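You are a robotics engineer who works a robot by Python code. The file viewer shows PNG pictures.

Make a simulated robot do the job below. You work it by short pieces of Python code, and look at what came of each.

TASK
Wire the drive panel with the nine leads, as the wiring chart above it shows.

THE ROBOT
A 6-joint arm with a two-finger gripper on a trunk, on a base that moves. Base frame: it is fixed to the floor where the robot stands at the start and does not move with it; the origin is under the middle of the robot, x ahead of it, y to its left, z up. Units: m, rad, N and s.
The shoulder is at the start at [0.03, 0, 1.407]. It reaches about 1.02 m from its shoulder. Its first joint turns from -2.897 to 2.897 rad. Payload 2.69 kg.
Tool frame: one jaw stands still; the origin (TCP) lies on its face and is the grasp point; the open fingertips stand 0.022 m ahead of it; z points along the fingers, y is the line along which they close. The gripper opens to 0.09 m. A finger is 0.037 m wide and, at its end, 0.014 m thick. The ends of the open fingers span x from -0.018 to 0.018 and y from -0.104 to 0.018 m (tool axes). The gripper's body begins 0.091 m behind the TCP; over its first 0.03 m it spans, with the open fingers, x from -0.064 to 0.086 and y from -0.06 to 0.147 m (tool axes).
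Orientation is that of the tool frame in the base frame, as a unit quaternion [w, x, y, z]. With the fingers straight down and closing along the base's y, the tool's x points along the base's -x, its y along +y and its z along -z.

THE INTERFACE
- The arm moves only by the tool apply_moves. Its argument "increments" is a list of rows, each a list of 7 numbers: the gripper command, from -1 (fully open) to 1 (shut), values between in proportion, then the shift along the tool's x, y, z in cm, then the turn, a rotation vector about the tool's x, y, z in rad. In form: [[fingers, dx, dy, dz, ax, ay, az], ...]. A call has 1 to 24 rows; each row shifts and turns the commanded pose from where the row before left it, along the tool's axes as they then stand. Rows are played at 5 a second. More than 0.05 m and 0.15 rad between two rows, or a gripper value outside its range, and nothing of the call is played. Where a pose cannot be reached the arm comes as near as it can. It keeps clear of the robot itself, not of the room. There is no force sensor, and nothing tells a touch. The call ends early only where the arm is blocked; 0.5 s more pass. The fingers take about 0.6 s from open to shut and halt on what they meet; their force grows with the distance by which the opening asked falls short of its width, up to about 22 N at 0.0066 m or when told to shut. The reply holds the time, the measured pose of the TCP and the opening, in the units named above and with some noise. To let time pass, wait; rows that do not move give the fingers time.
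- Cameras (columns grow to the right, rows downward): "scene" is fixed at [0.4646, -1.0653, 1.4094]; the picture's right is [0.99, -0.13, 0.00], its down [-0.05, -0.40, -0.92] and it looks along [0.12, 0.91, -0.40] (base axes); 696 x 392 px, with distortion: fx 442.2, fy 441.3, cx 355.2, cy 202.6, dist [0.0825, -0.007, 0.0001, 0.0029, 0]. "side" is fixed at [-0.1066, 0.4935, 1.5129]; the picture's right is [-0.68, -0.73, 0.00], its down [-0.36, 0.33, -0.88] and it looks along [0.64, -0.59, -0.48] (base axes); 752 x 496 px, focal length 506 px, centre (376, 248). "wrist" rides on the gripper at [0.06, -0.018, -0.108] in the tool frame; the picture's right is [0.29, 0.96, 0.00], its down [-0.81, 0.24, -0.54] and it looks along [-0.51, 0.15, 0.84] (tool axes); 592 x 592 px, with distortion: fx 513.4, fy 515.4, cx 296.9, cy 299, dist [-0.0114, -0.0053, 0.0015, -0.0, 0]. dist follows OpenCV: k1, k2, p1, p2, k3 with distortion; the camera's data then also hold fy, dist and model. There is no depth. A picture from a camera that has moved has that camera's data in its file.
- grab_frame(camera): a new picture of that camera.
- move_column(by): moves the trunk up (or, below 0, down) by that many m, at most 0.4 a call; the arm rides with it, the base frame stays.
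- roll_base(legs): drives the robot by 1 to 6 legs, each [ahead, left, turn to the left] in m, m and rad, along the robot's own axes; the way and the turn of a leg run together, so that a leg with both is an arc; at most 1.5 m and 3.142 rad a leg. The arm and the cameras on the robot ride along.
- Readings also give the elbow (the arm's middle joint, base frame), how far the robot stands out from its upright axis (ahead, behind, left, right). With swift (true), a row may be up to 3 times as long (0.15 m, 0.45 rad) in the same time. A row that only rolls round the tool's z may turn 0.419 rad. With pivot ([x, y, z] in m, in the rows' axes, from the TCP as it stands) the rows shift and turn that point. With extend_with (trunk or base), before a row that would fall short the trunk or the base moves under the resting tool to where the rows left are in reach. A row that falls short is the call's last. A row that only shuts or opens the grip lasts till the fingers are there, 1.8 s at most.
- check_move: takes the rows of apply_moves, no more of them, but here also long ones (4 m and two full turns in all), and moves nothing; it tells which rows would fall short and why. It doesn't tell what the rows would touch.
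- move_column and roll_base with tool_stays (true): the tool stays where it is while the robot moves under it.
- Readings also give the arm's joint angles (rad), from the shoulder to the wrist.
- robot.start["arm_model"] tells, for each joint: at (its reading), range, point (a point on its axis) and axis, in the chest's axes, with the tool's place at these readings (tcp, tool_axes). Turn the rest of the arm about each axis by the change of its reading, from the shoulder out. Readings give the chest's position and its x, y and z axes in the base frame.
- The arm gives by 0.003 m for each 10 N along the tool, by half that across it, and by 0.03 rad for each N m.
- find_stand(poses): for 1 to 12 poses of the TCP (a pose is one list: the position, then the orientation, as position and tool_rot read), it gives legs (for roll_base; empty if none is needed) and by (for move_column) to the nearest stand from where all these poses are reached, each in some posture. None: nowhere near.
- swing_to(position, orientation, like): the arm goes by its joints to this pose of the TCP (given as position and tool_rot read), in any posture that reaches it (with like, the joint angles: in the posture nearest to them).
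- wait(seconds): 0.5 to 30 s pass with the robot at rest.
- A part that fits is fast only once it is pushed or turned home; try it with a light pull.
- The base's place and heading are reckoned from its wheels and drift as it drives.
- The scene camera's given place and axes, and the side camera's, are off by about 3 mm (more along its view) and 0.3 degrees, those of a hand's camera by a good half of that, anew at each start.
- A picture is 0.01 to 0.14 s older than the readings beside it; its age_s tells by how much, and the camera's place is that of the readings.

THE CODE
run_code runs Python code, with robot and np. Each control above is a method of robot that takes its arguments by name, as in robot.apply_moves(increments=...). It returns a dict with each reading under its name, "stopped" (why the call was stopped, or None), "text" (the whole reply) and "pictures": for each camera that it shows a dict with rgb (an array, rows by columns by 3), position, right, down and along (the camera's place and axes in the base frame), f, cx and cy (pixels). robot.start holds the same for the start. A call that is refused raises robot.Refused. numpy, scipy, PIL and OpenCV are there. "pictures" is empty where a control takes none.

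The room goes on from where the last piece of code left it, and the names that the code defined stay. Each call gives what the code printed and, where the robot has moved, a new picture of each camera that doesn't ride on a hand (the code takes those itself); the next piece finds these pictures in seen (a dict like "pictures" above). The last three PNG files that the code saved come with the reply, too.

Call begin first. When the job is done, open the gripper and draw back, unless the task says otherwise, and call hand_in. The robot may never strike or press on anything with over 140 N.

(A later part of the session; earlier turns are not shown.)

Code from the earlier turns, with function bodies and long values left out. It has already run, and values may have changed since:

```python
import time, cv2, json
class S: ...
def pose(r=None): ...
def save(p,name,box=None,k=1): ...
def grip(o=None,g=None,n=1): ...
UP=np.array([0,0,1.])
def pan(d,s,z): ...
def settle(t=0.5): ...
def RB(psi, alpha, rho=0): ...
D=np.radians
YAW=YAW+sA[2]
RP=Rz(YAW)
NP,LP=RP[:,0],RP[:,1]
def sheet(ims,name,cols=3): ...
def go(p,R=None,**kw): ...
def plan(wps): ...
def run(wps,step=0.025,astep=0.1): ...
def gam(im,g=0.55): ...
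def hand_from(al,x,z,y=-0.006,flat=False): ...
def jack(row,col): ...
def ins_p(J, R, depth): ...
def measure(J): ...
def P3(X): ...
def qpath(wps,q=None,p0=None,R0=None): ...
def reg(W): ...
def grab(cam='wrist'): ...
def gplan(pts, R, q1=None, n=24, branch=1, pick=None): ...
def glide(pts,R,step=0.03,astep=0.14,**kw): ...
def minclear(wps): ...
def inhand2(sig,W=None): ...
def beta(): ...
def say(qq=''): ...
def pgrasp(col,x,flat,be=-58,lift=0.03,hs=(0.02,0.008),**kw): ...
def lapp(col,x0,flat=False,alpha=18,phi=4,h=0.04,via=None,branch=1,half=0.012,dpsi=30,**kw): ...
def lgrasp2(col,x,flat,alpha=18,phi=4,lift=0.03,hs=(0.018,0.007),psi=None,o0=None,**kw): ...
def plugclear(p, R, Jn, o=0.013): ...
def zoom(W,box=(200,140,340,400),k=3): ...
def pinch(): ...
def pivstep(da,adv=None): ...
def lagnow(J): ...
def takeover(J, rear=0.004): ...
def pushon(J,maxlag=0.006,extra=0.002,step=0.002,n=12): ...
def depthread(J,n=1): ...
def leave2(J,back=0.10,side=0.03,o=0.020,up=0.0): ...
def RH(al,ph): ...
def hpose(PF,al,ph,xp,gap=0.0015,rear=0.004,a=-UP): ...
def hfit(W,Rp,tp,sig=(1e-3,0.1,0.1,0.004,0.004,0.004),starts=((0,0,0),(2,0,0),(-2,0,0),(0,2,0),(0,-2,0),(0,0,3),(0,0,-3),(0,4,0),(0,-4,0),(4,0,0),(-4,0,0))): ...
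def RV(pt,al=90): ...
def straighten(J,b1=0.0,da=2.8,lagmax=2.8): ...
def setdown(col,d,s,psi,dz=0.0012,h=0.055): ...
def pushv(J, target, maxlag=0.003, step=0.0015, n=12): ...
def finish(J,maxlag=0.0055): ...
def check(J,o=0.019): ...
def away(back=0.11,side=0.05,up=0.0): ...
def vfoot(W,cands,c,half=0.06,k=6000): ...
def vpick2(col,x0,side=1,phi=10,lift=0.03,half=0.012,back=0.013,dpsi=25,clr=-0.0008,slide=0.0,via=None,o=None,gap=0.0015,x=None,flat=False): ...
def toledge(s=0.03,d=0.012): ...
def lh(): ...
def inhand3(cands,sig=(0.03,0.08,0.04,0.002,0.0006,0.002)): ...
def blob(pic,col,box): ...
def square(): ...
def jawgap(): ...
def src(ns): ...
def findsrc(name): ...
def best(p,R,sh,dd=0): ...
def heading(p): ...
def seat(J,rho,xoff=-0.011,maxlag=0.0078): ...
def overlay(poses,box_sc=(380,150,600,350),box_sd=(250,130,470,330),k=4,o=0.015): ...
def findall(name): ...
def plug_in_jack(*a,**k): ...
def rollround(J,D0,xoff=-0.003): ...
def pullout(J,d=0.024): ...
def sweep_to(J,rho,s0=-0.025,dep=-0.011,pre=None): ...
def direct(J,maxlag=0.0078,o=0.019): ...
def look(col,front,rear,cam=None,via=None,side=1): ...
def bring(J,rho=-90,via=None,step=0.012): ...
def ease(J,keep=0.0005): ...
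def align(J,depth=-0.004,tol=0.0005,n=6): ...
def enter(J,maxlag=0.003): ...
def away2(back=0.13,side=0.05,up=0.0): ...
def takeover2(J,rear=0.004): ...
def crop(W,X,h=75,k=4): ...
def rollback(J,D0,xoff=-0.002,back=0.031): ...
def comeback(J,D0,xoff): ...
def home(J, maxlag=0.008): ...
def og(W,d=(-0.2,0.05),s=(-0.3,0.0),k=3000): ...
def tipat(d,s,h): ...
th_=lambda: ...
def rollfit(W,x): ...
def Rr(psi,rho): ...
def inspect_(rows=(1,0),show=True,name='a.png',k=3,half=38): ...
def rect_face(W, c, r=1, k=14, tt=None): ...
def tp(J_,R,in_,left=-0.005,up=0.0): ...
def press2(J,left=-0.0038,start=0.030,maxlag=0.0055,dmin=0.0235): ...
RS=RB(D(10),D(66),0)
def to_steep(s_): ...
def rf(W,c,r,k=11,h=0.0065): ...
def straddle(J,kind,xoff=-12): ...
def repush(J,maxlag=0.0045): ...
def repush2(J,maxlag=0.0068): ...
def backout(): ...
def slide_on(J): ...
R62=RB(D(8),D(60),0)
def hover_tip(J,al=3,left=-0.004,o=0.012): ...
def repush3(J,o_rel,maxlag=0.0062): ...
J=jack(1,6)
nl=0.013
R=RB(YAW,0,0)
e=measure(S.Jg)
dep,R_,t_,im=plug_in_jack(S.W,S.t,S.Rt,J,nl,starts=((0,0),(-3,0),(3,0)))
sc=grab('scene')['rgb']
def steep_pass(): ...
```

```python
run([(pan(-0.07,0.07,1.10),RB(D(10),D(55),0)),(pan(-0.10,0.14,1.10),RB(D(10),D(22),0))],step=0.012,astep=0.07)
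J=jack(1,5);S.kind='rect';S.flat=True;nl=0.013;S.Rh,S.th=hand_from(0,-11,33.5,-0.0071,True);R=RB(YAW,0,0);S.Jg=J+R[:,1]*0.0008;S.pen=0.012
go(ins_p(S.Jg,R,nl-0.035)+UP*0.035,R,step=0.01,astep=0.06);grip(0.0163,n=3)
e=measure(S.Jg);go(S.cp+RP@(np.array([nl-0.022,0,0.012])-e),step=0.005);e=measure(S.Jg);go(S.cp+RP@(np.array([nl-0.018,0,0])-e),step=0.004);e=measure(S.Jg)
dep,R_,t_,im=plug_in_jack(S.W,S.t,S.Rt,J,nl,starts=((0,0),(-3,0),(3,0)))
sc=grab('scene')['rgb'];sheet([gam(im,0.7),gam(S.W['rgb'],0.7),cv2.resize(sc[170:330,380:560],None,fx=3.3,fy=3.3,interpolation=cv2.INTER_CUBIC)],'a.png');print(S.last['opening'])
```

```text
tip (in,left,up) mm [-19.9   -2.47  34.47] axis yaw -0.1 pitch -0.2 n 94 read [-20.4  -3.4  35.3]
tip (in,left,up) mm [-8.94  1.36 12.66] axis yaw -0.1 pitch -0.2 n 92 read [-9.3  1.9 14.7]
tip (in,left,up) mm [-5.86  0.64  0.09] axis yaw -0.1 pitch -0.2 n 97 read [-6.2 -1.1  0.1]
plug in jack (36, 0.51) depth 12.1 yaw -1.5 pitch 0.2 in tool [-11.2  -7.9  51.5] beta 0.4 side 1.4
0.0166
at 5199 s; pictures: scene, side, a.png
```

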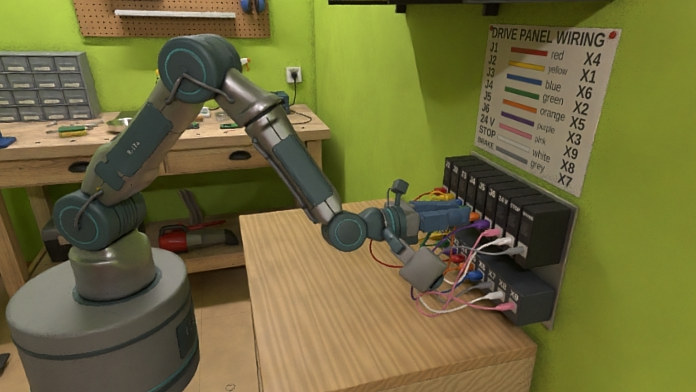

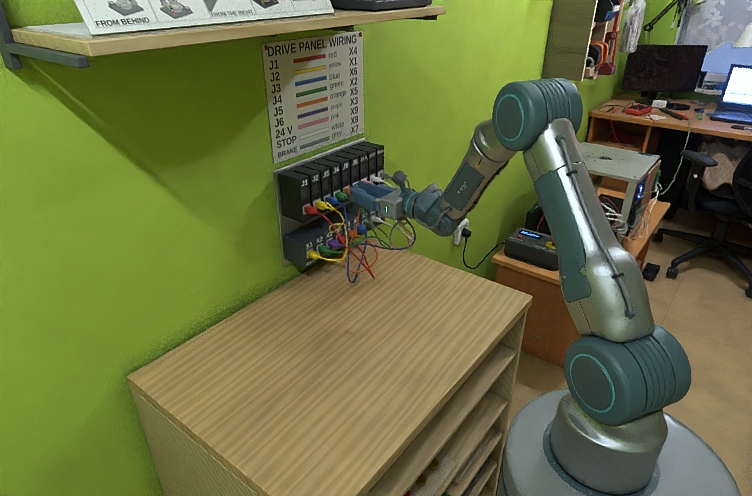

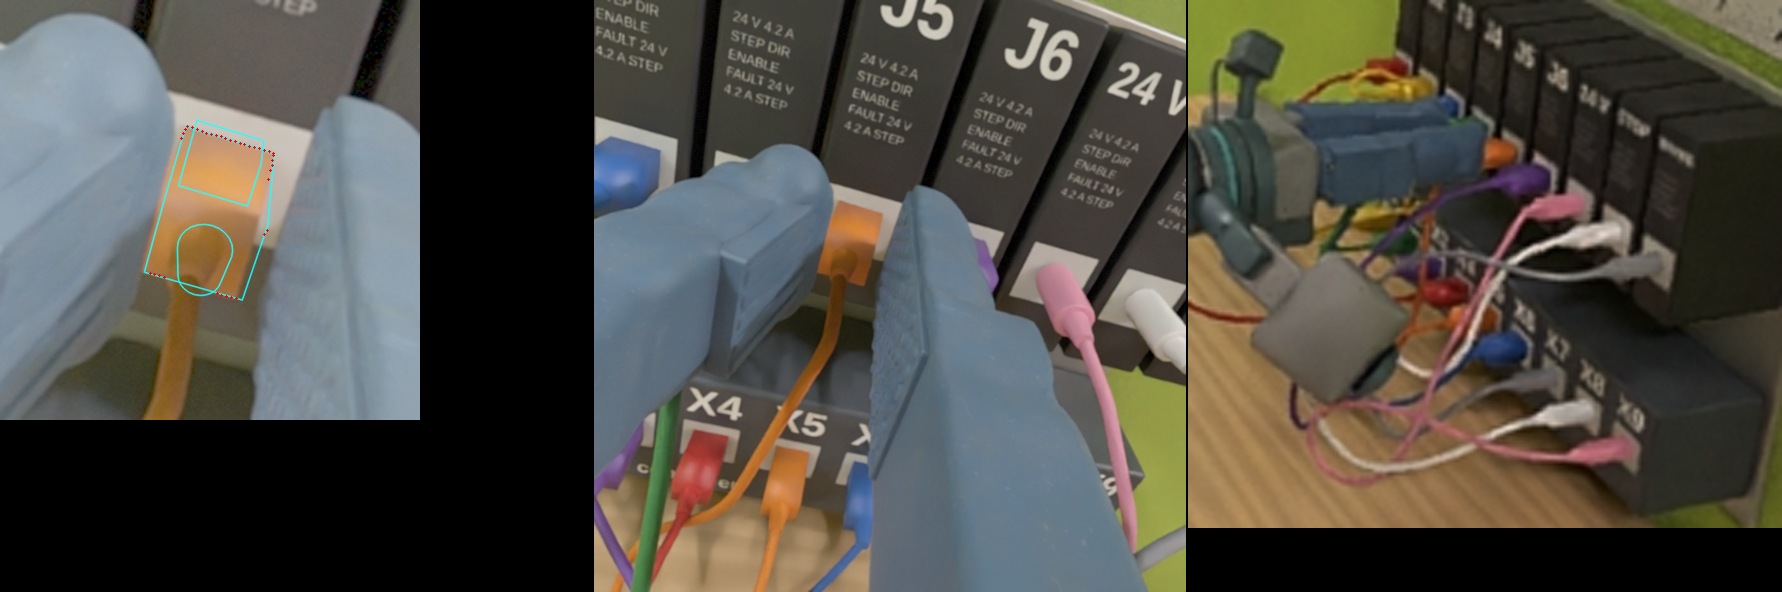

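```python
for dd in(0.013,0.008,0.005,0.0022):
    go(S.cp+RP@((np.array([nl-dd,-0.0003,0])-e)*[1,0.7,0.5]),step=0.002);e=measure(S.Jg)
ims=[zoom(S.W)]
o=grip(g=1,n=2);e0=measure(J);ims.append(zoom(S.W));c0=S.cp.copy();print('opening',o)
lag=0
if o>0.0095:
    for i in range(1,6):
        go(c0+NP*0.0018*i,step=0.002);e=measure(J);lag=0.0018*i-(e[0]-e0[0]);print('   lag %.1f'%(lag*1000),S.last['opening'])
        if lag>0.0062 or e[0]>e0[0]+0.002 or S.last['opening']<0.009: break
ims.append(zoom(S.W));go(S.cp-NP*max(lag-0.002,0),step=0.002);grip(min(S.last['opening']+0.0036,0.0168),n=3);go(S.cp-NP*0.007+S.cR[:,1]*0.0003,step=0.002);measure(J);ims.append(zoom(S.W))
dep,R_,t_,im=plug_in_jack(S.W,S.t,S.Rt,J,nl,starts=((0,0),(-3,0),(3,0)));sheet(ims,'a.png',cols=4)
```

```text
tip (in,left,up) mm [-0.43 -1.19  0.46] axis yaw -0.1 pitch -0.2 n 97 read [-0.8 -2.   1.6]
tip (in,left,up) mm [ 5.33 -1.43 -0.29] axis yaw -0.0 pitch -0.2 n 92 read [ 4.6 -3.3  0.4]
tip (in,left,up) mm [ 7.8  -0.49 -0.18] axis yaw -0.1 pitch -0.2 n 84 read [ 7.4 -1.3  1.3]
tip (in,left,up) mm [ 9.37  0.4  -0.04] axis yaw 0.1 pitch -0.2 n 82 read [ 9.1 -0.3  0.6]
tip (in,left,up) mm [9.51 0.2  0.22] axis yaw 0.4 pitch 0.1 n 85 read [ 9.6 -0.8  0.9]
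opening 0.0096
tip (in,left,up) mm [9.6  0.13 0.2 ] axis yaw 0.3 pitch -0.0 n 83 read [ 9.7 -1.   0.9]
   lag 1.7 0.0096
tip (in,left,up) mm [9.62 0.13 0.2 ] axis yaw 0.2 pitch -0.1 n 80 read [ 9.8 -1.1  0.9]
   lag 3.5 0.0096
tip (in,left,up) mm [9.68 0.12 0.19] axis yaw 0.2 pitch -0.1 n 84 read [ 9.7 -1.2  0.9]
   lag 5.2 0.0096
tip (in,left,up) mm [9.67 0.09 0.2 ] axis yaw 0.4 pitch -0.2 n 82 read [ 9.8 -1.1  0.9]
   lag 7.0 0.0096
tip (in,left,up) mm [ 5.78 -1.7  -0.19] axis yaw 0.1 pitch -0.1 n 90 read [ 4.8 -2.   0.2]
plug in jack (50, 1.0) depth 12.6 yaw -0.1 pitch 0.1 in tool [-10.8  -8.8  40.3] beta 0.1 side 0.2
at 5213 s; pictures: scene, side, a.png
```

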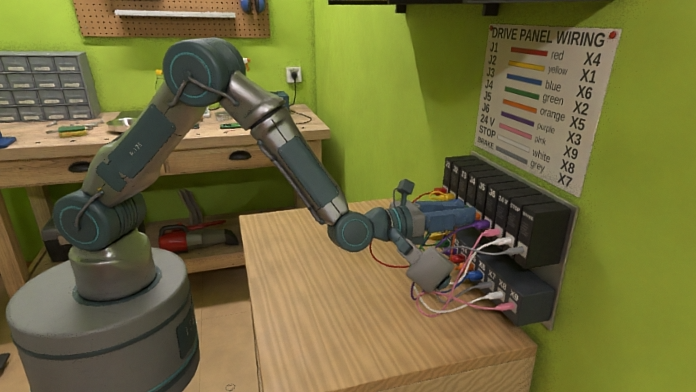

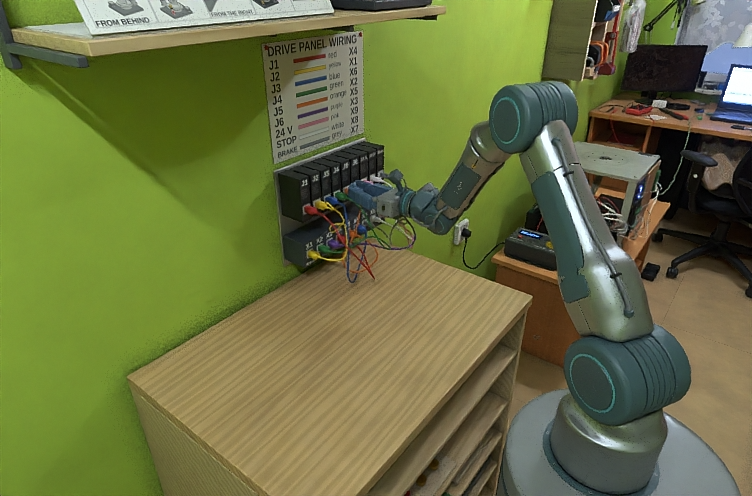

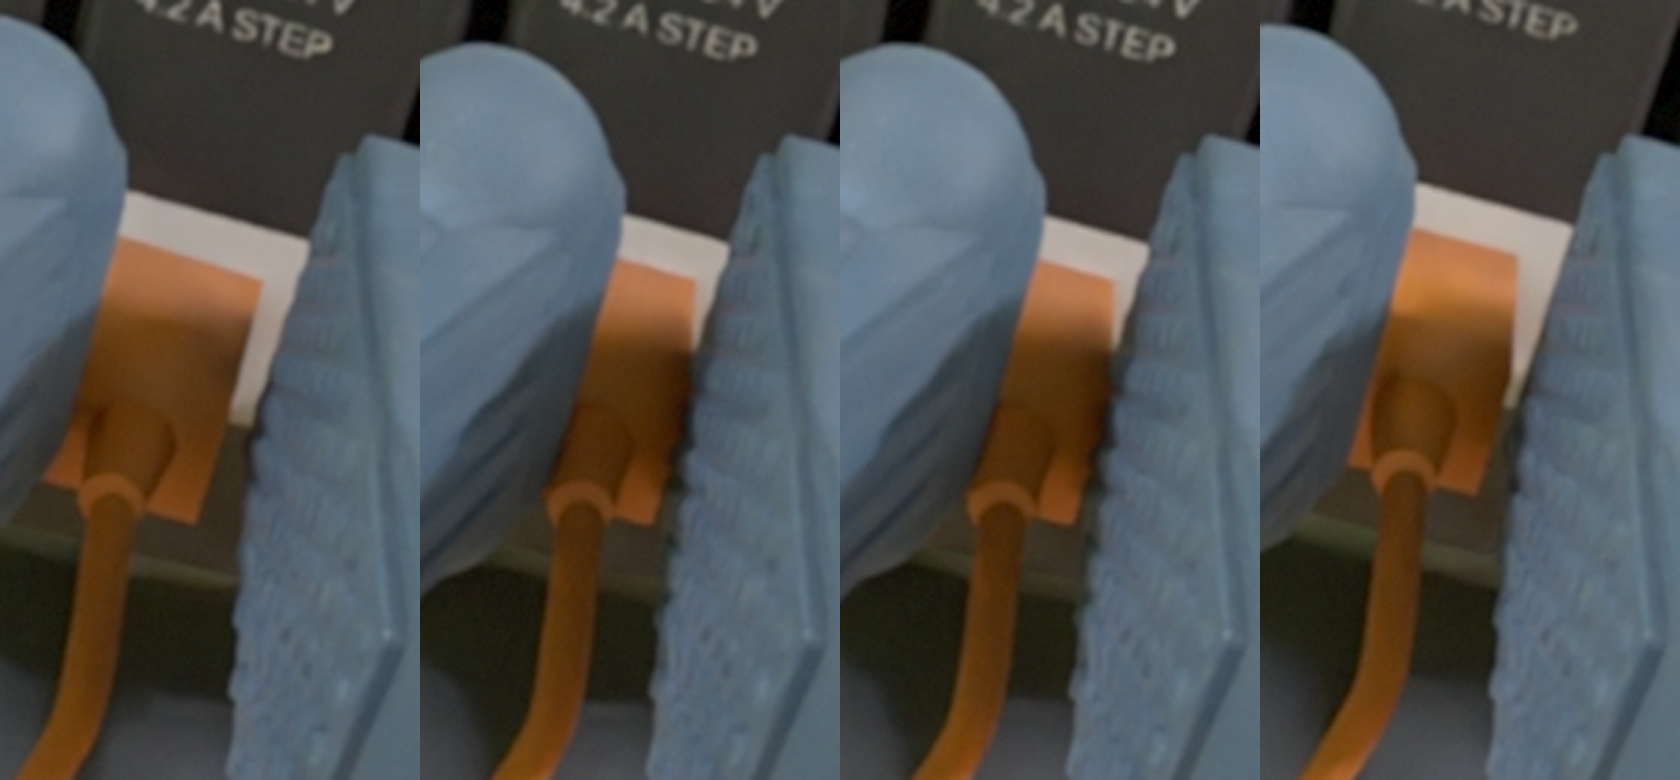

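```python
backout();S.pen=0.004
go(S.cp-NP*0.02+UP*0.03,step=0.01)
grip(0.09,n=2)
S4=steep_pass()
```

```text
{9: array([-0.041,  0.309,  1.2  ]), 8: array([-0.037,  0.273,  1.21 ]), 7: array([-0.031,  0.238,  1.21 ]), 6: array([-0.03 ,  0.201,  1.209]), 5: array([-0.027,  0.165,  1.211]), 4: array([-0.028,  0.129,  1.21 ]), 3: array([-0.028,  0.092,  1.21 ]), 2: array([-0.029,  0.057,  1.209]), 1: array([-0.028,  0.02 ,  1.209])}
at 5240 s; pictures: scene, side, a.png, b.png
```

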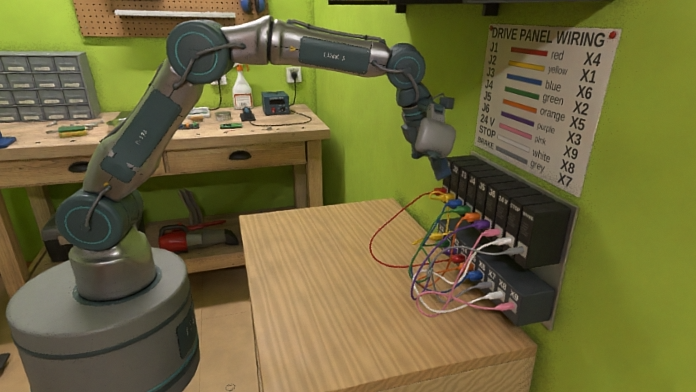

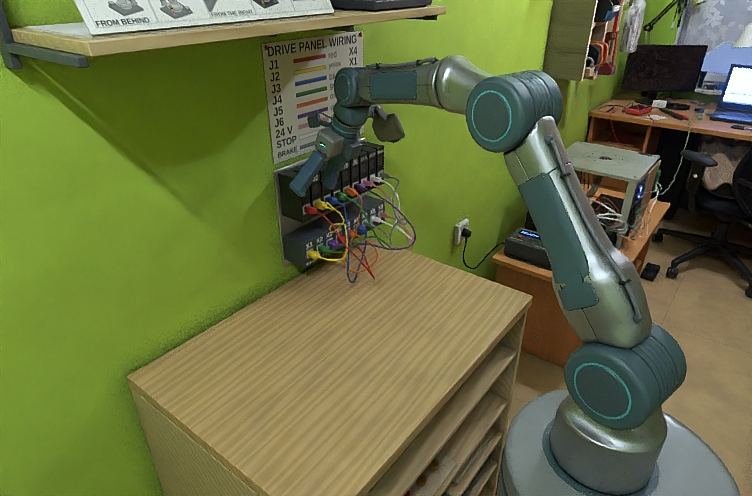

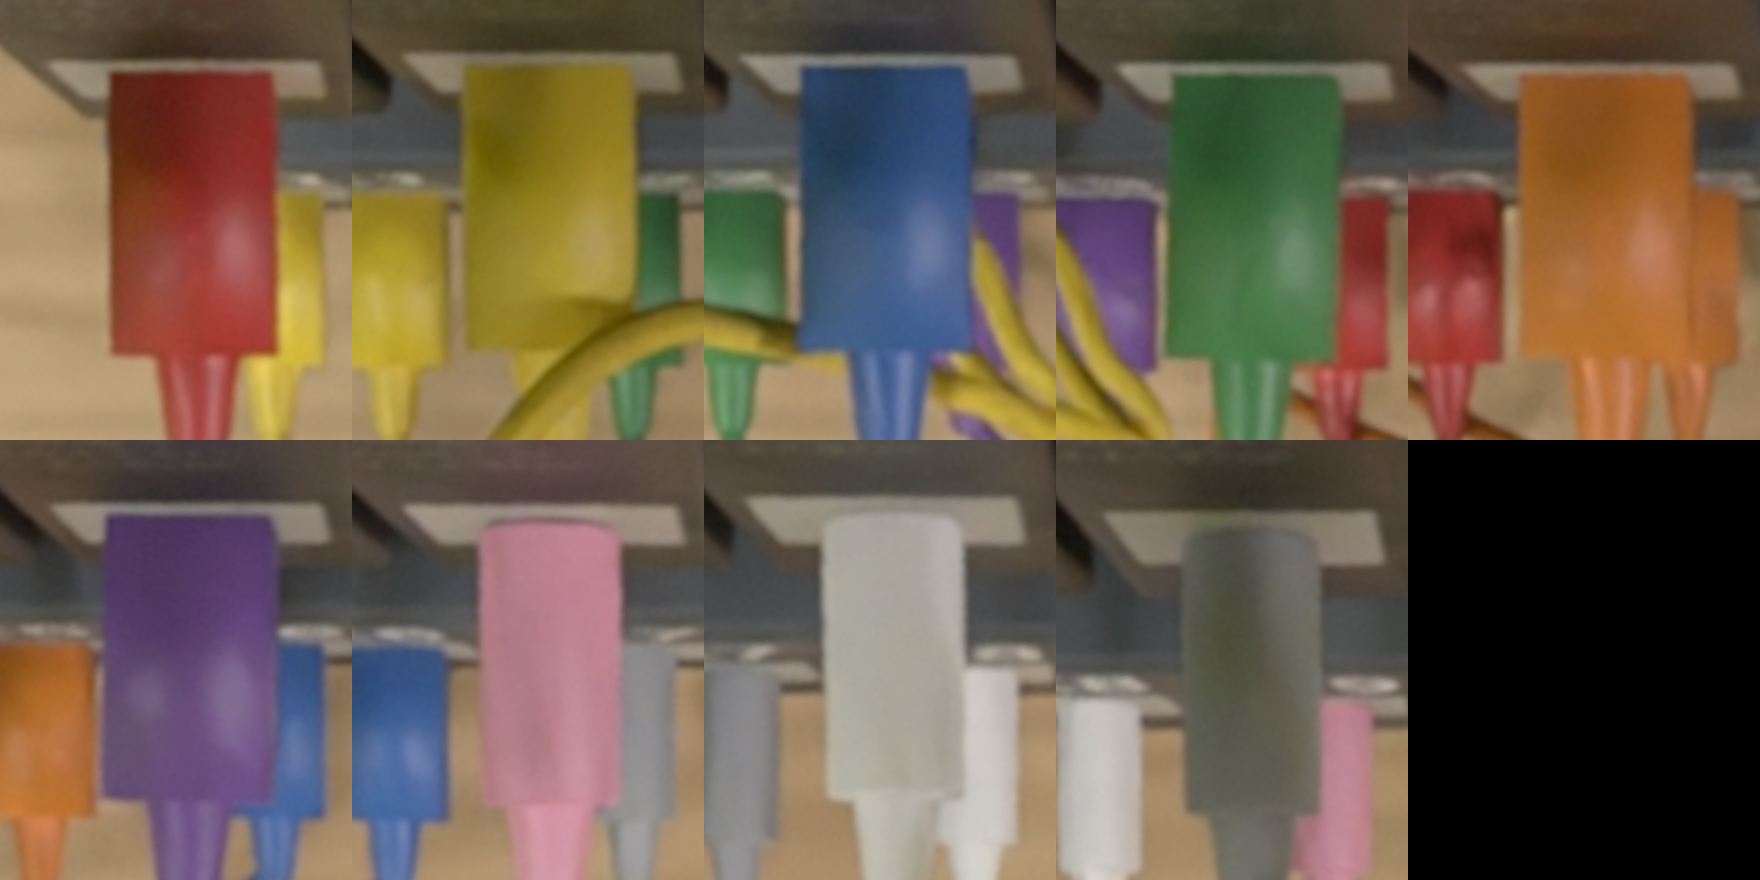

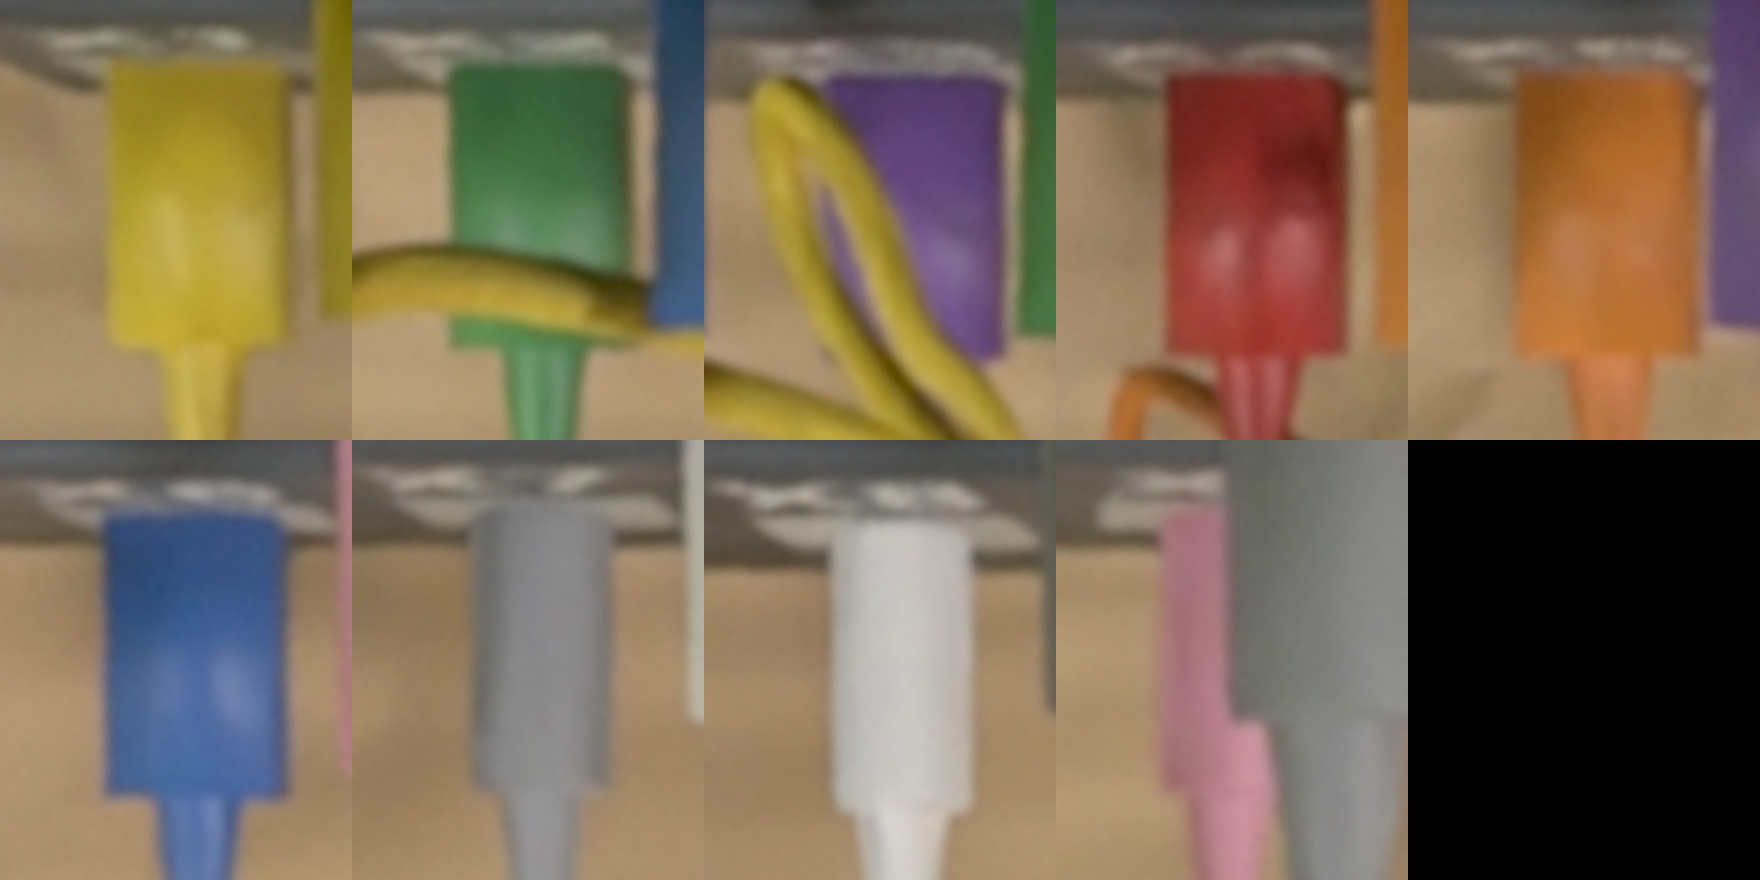

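```python
R=RB(D(5),D(5),0)
wps=[(pan(-0.08,0.06,1.11),RB(D(10),D(55),0)),(pan(-0.14,0.16,1.12),RB(D(5),D(25),0)),(pan(-0.22,0.30,1.10),RB(D(15),D(12),0))]
qpath(wps);run(wps,step=0.015,astep=0.07);settle();W1=grab()
wps=[(pan(-0.25,0.30,1.22),RB(D(15),D(-12),0))]
ok,q=plan(wps);print(ok,q.round(2))
if ok: run(wps,step=0.015,astep=0.07);settle()
W2=grab();S.last=robot.wait(seconds=10);sc=grab('scene')['rgb']
print(S.last['opening'],P3(pose()[0]).round(3))
sheet([gam(W1['rgb'],0.8),gam(W2['rgb'],0.8)],'a.png')
save(cv2.resize(sc[15:340,360:630],None,fx=3,fy=3,interpolation=cv2.INTER_CUBIC),'b.png')
```

```text
True [-0.08  0.06  1.11] [0.16 0.37 0.   1.48 0.27 0.72 2.68] elbow [-0.57 -0.06  1.37] wrist [-0.22  0.06  1.3 ]
True [-0.14  0.16  1.12] [0.42 0.22 0.   1.93 1.78 0.45 1.13] elbow [-0.64 -0.04  1.39] wrist [-0.35  0.14  1.22]
True [-0.22  0.3   1.1 ] [0.82 0.43 0.   1.83 1.74 1.05 0.89] elbow [-0.63  0.06  1.36] wrist [-0.45  0.32  1.15]
True [0.86 0.37 0.   1.86 2.03 1.35 0.81]
0.0896 [-0.249  0.301  1.221]
at 5258 s; pictures: scene, side, a.png, b.png
```

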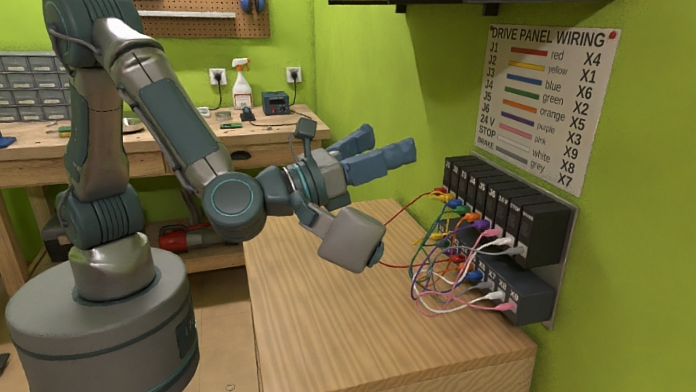

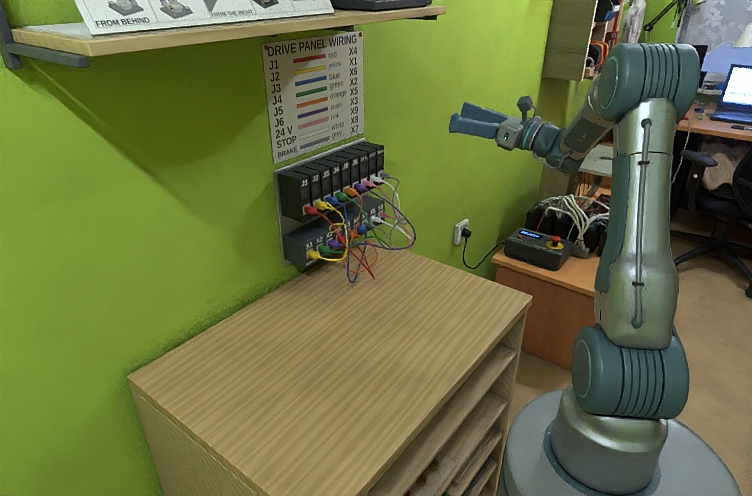

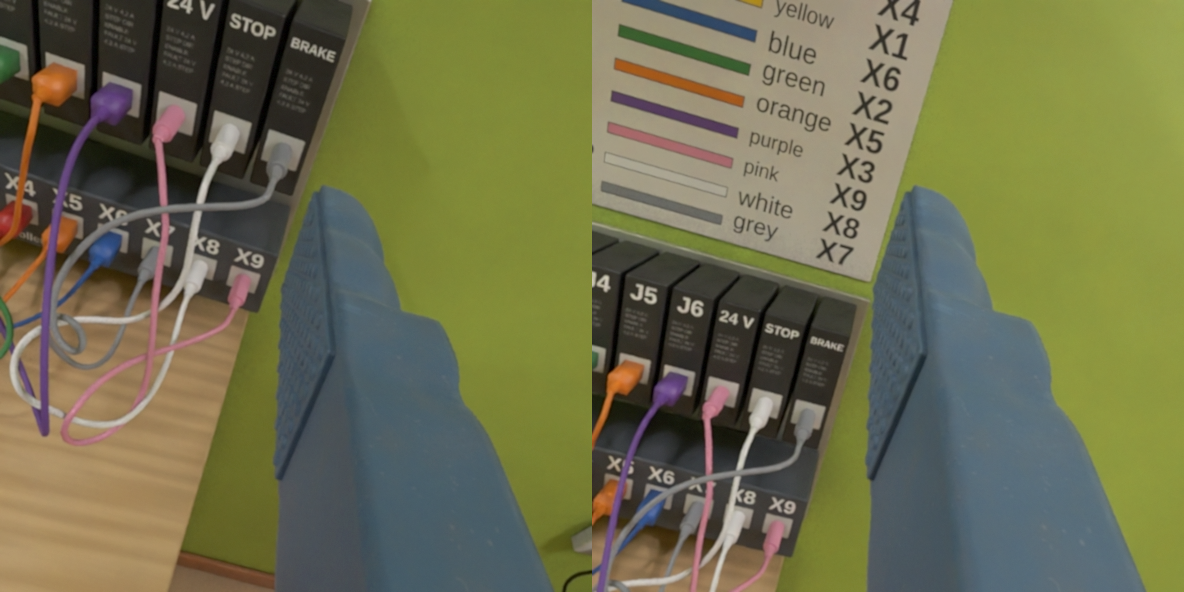

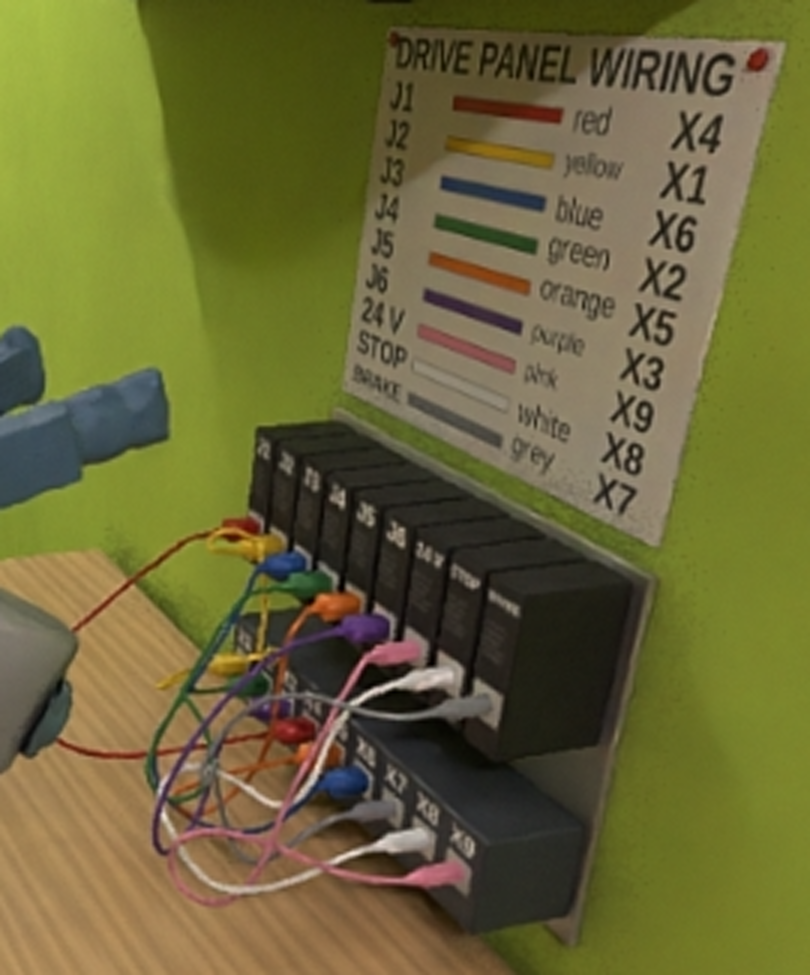

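Request:
hand_in()

```text
Handed in.
```

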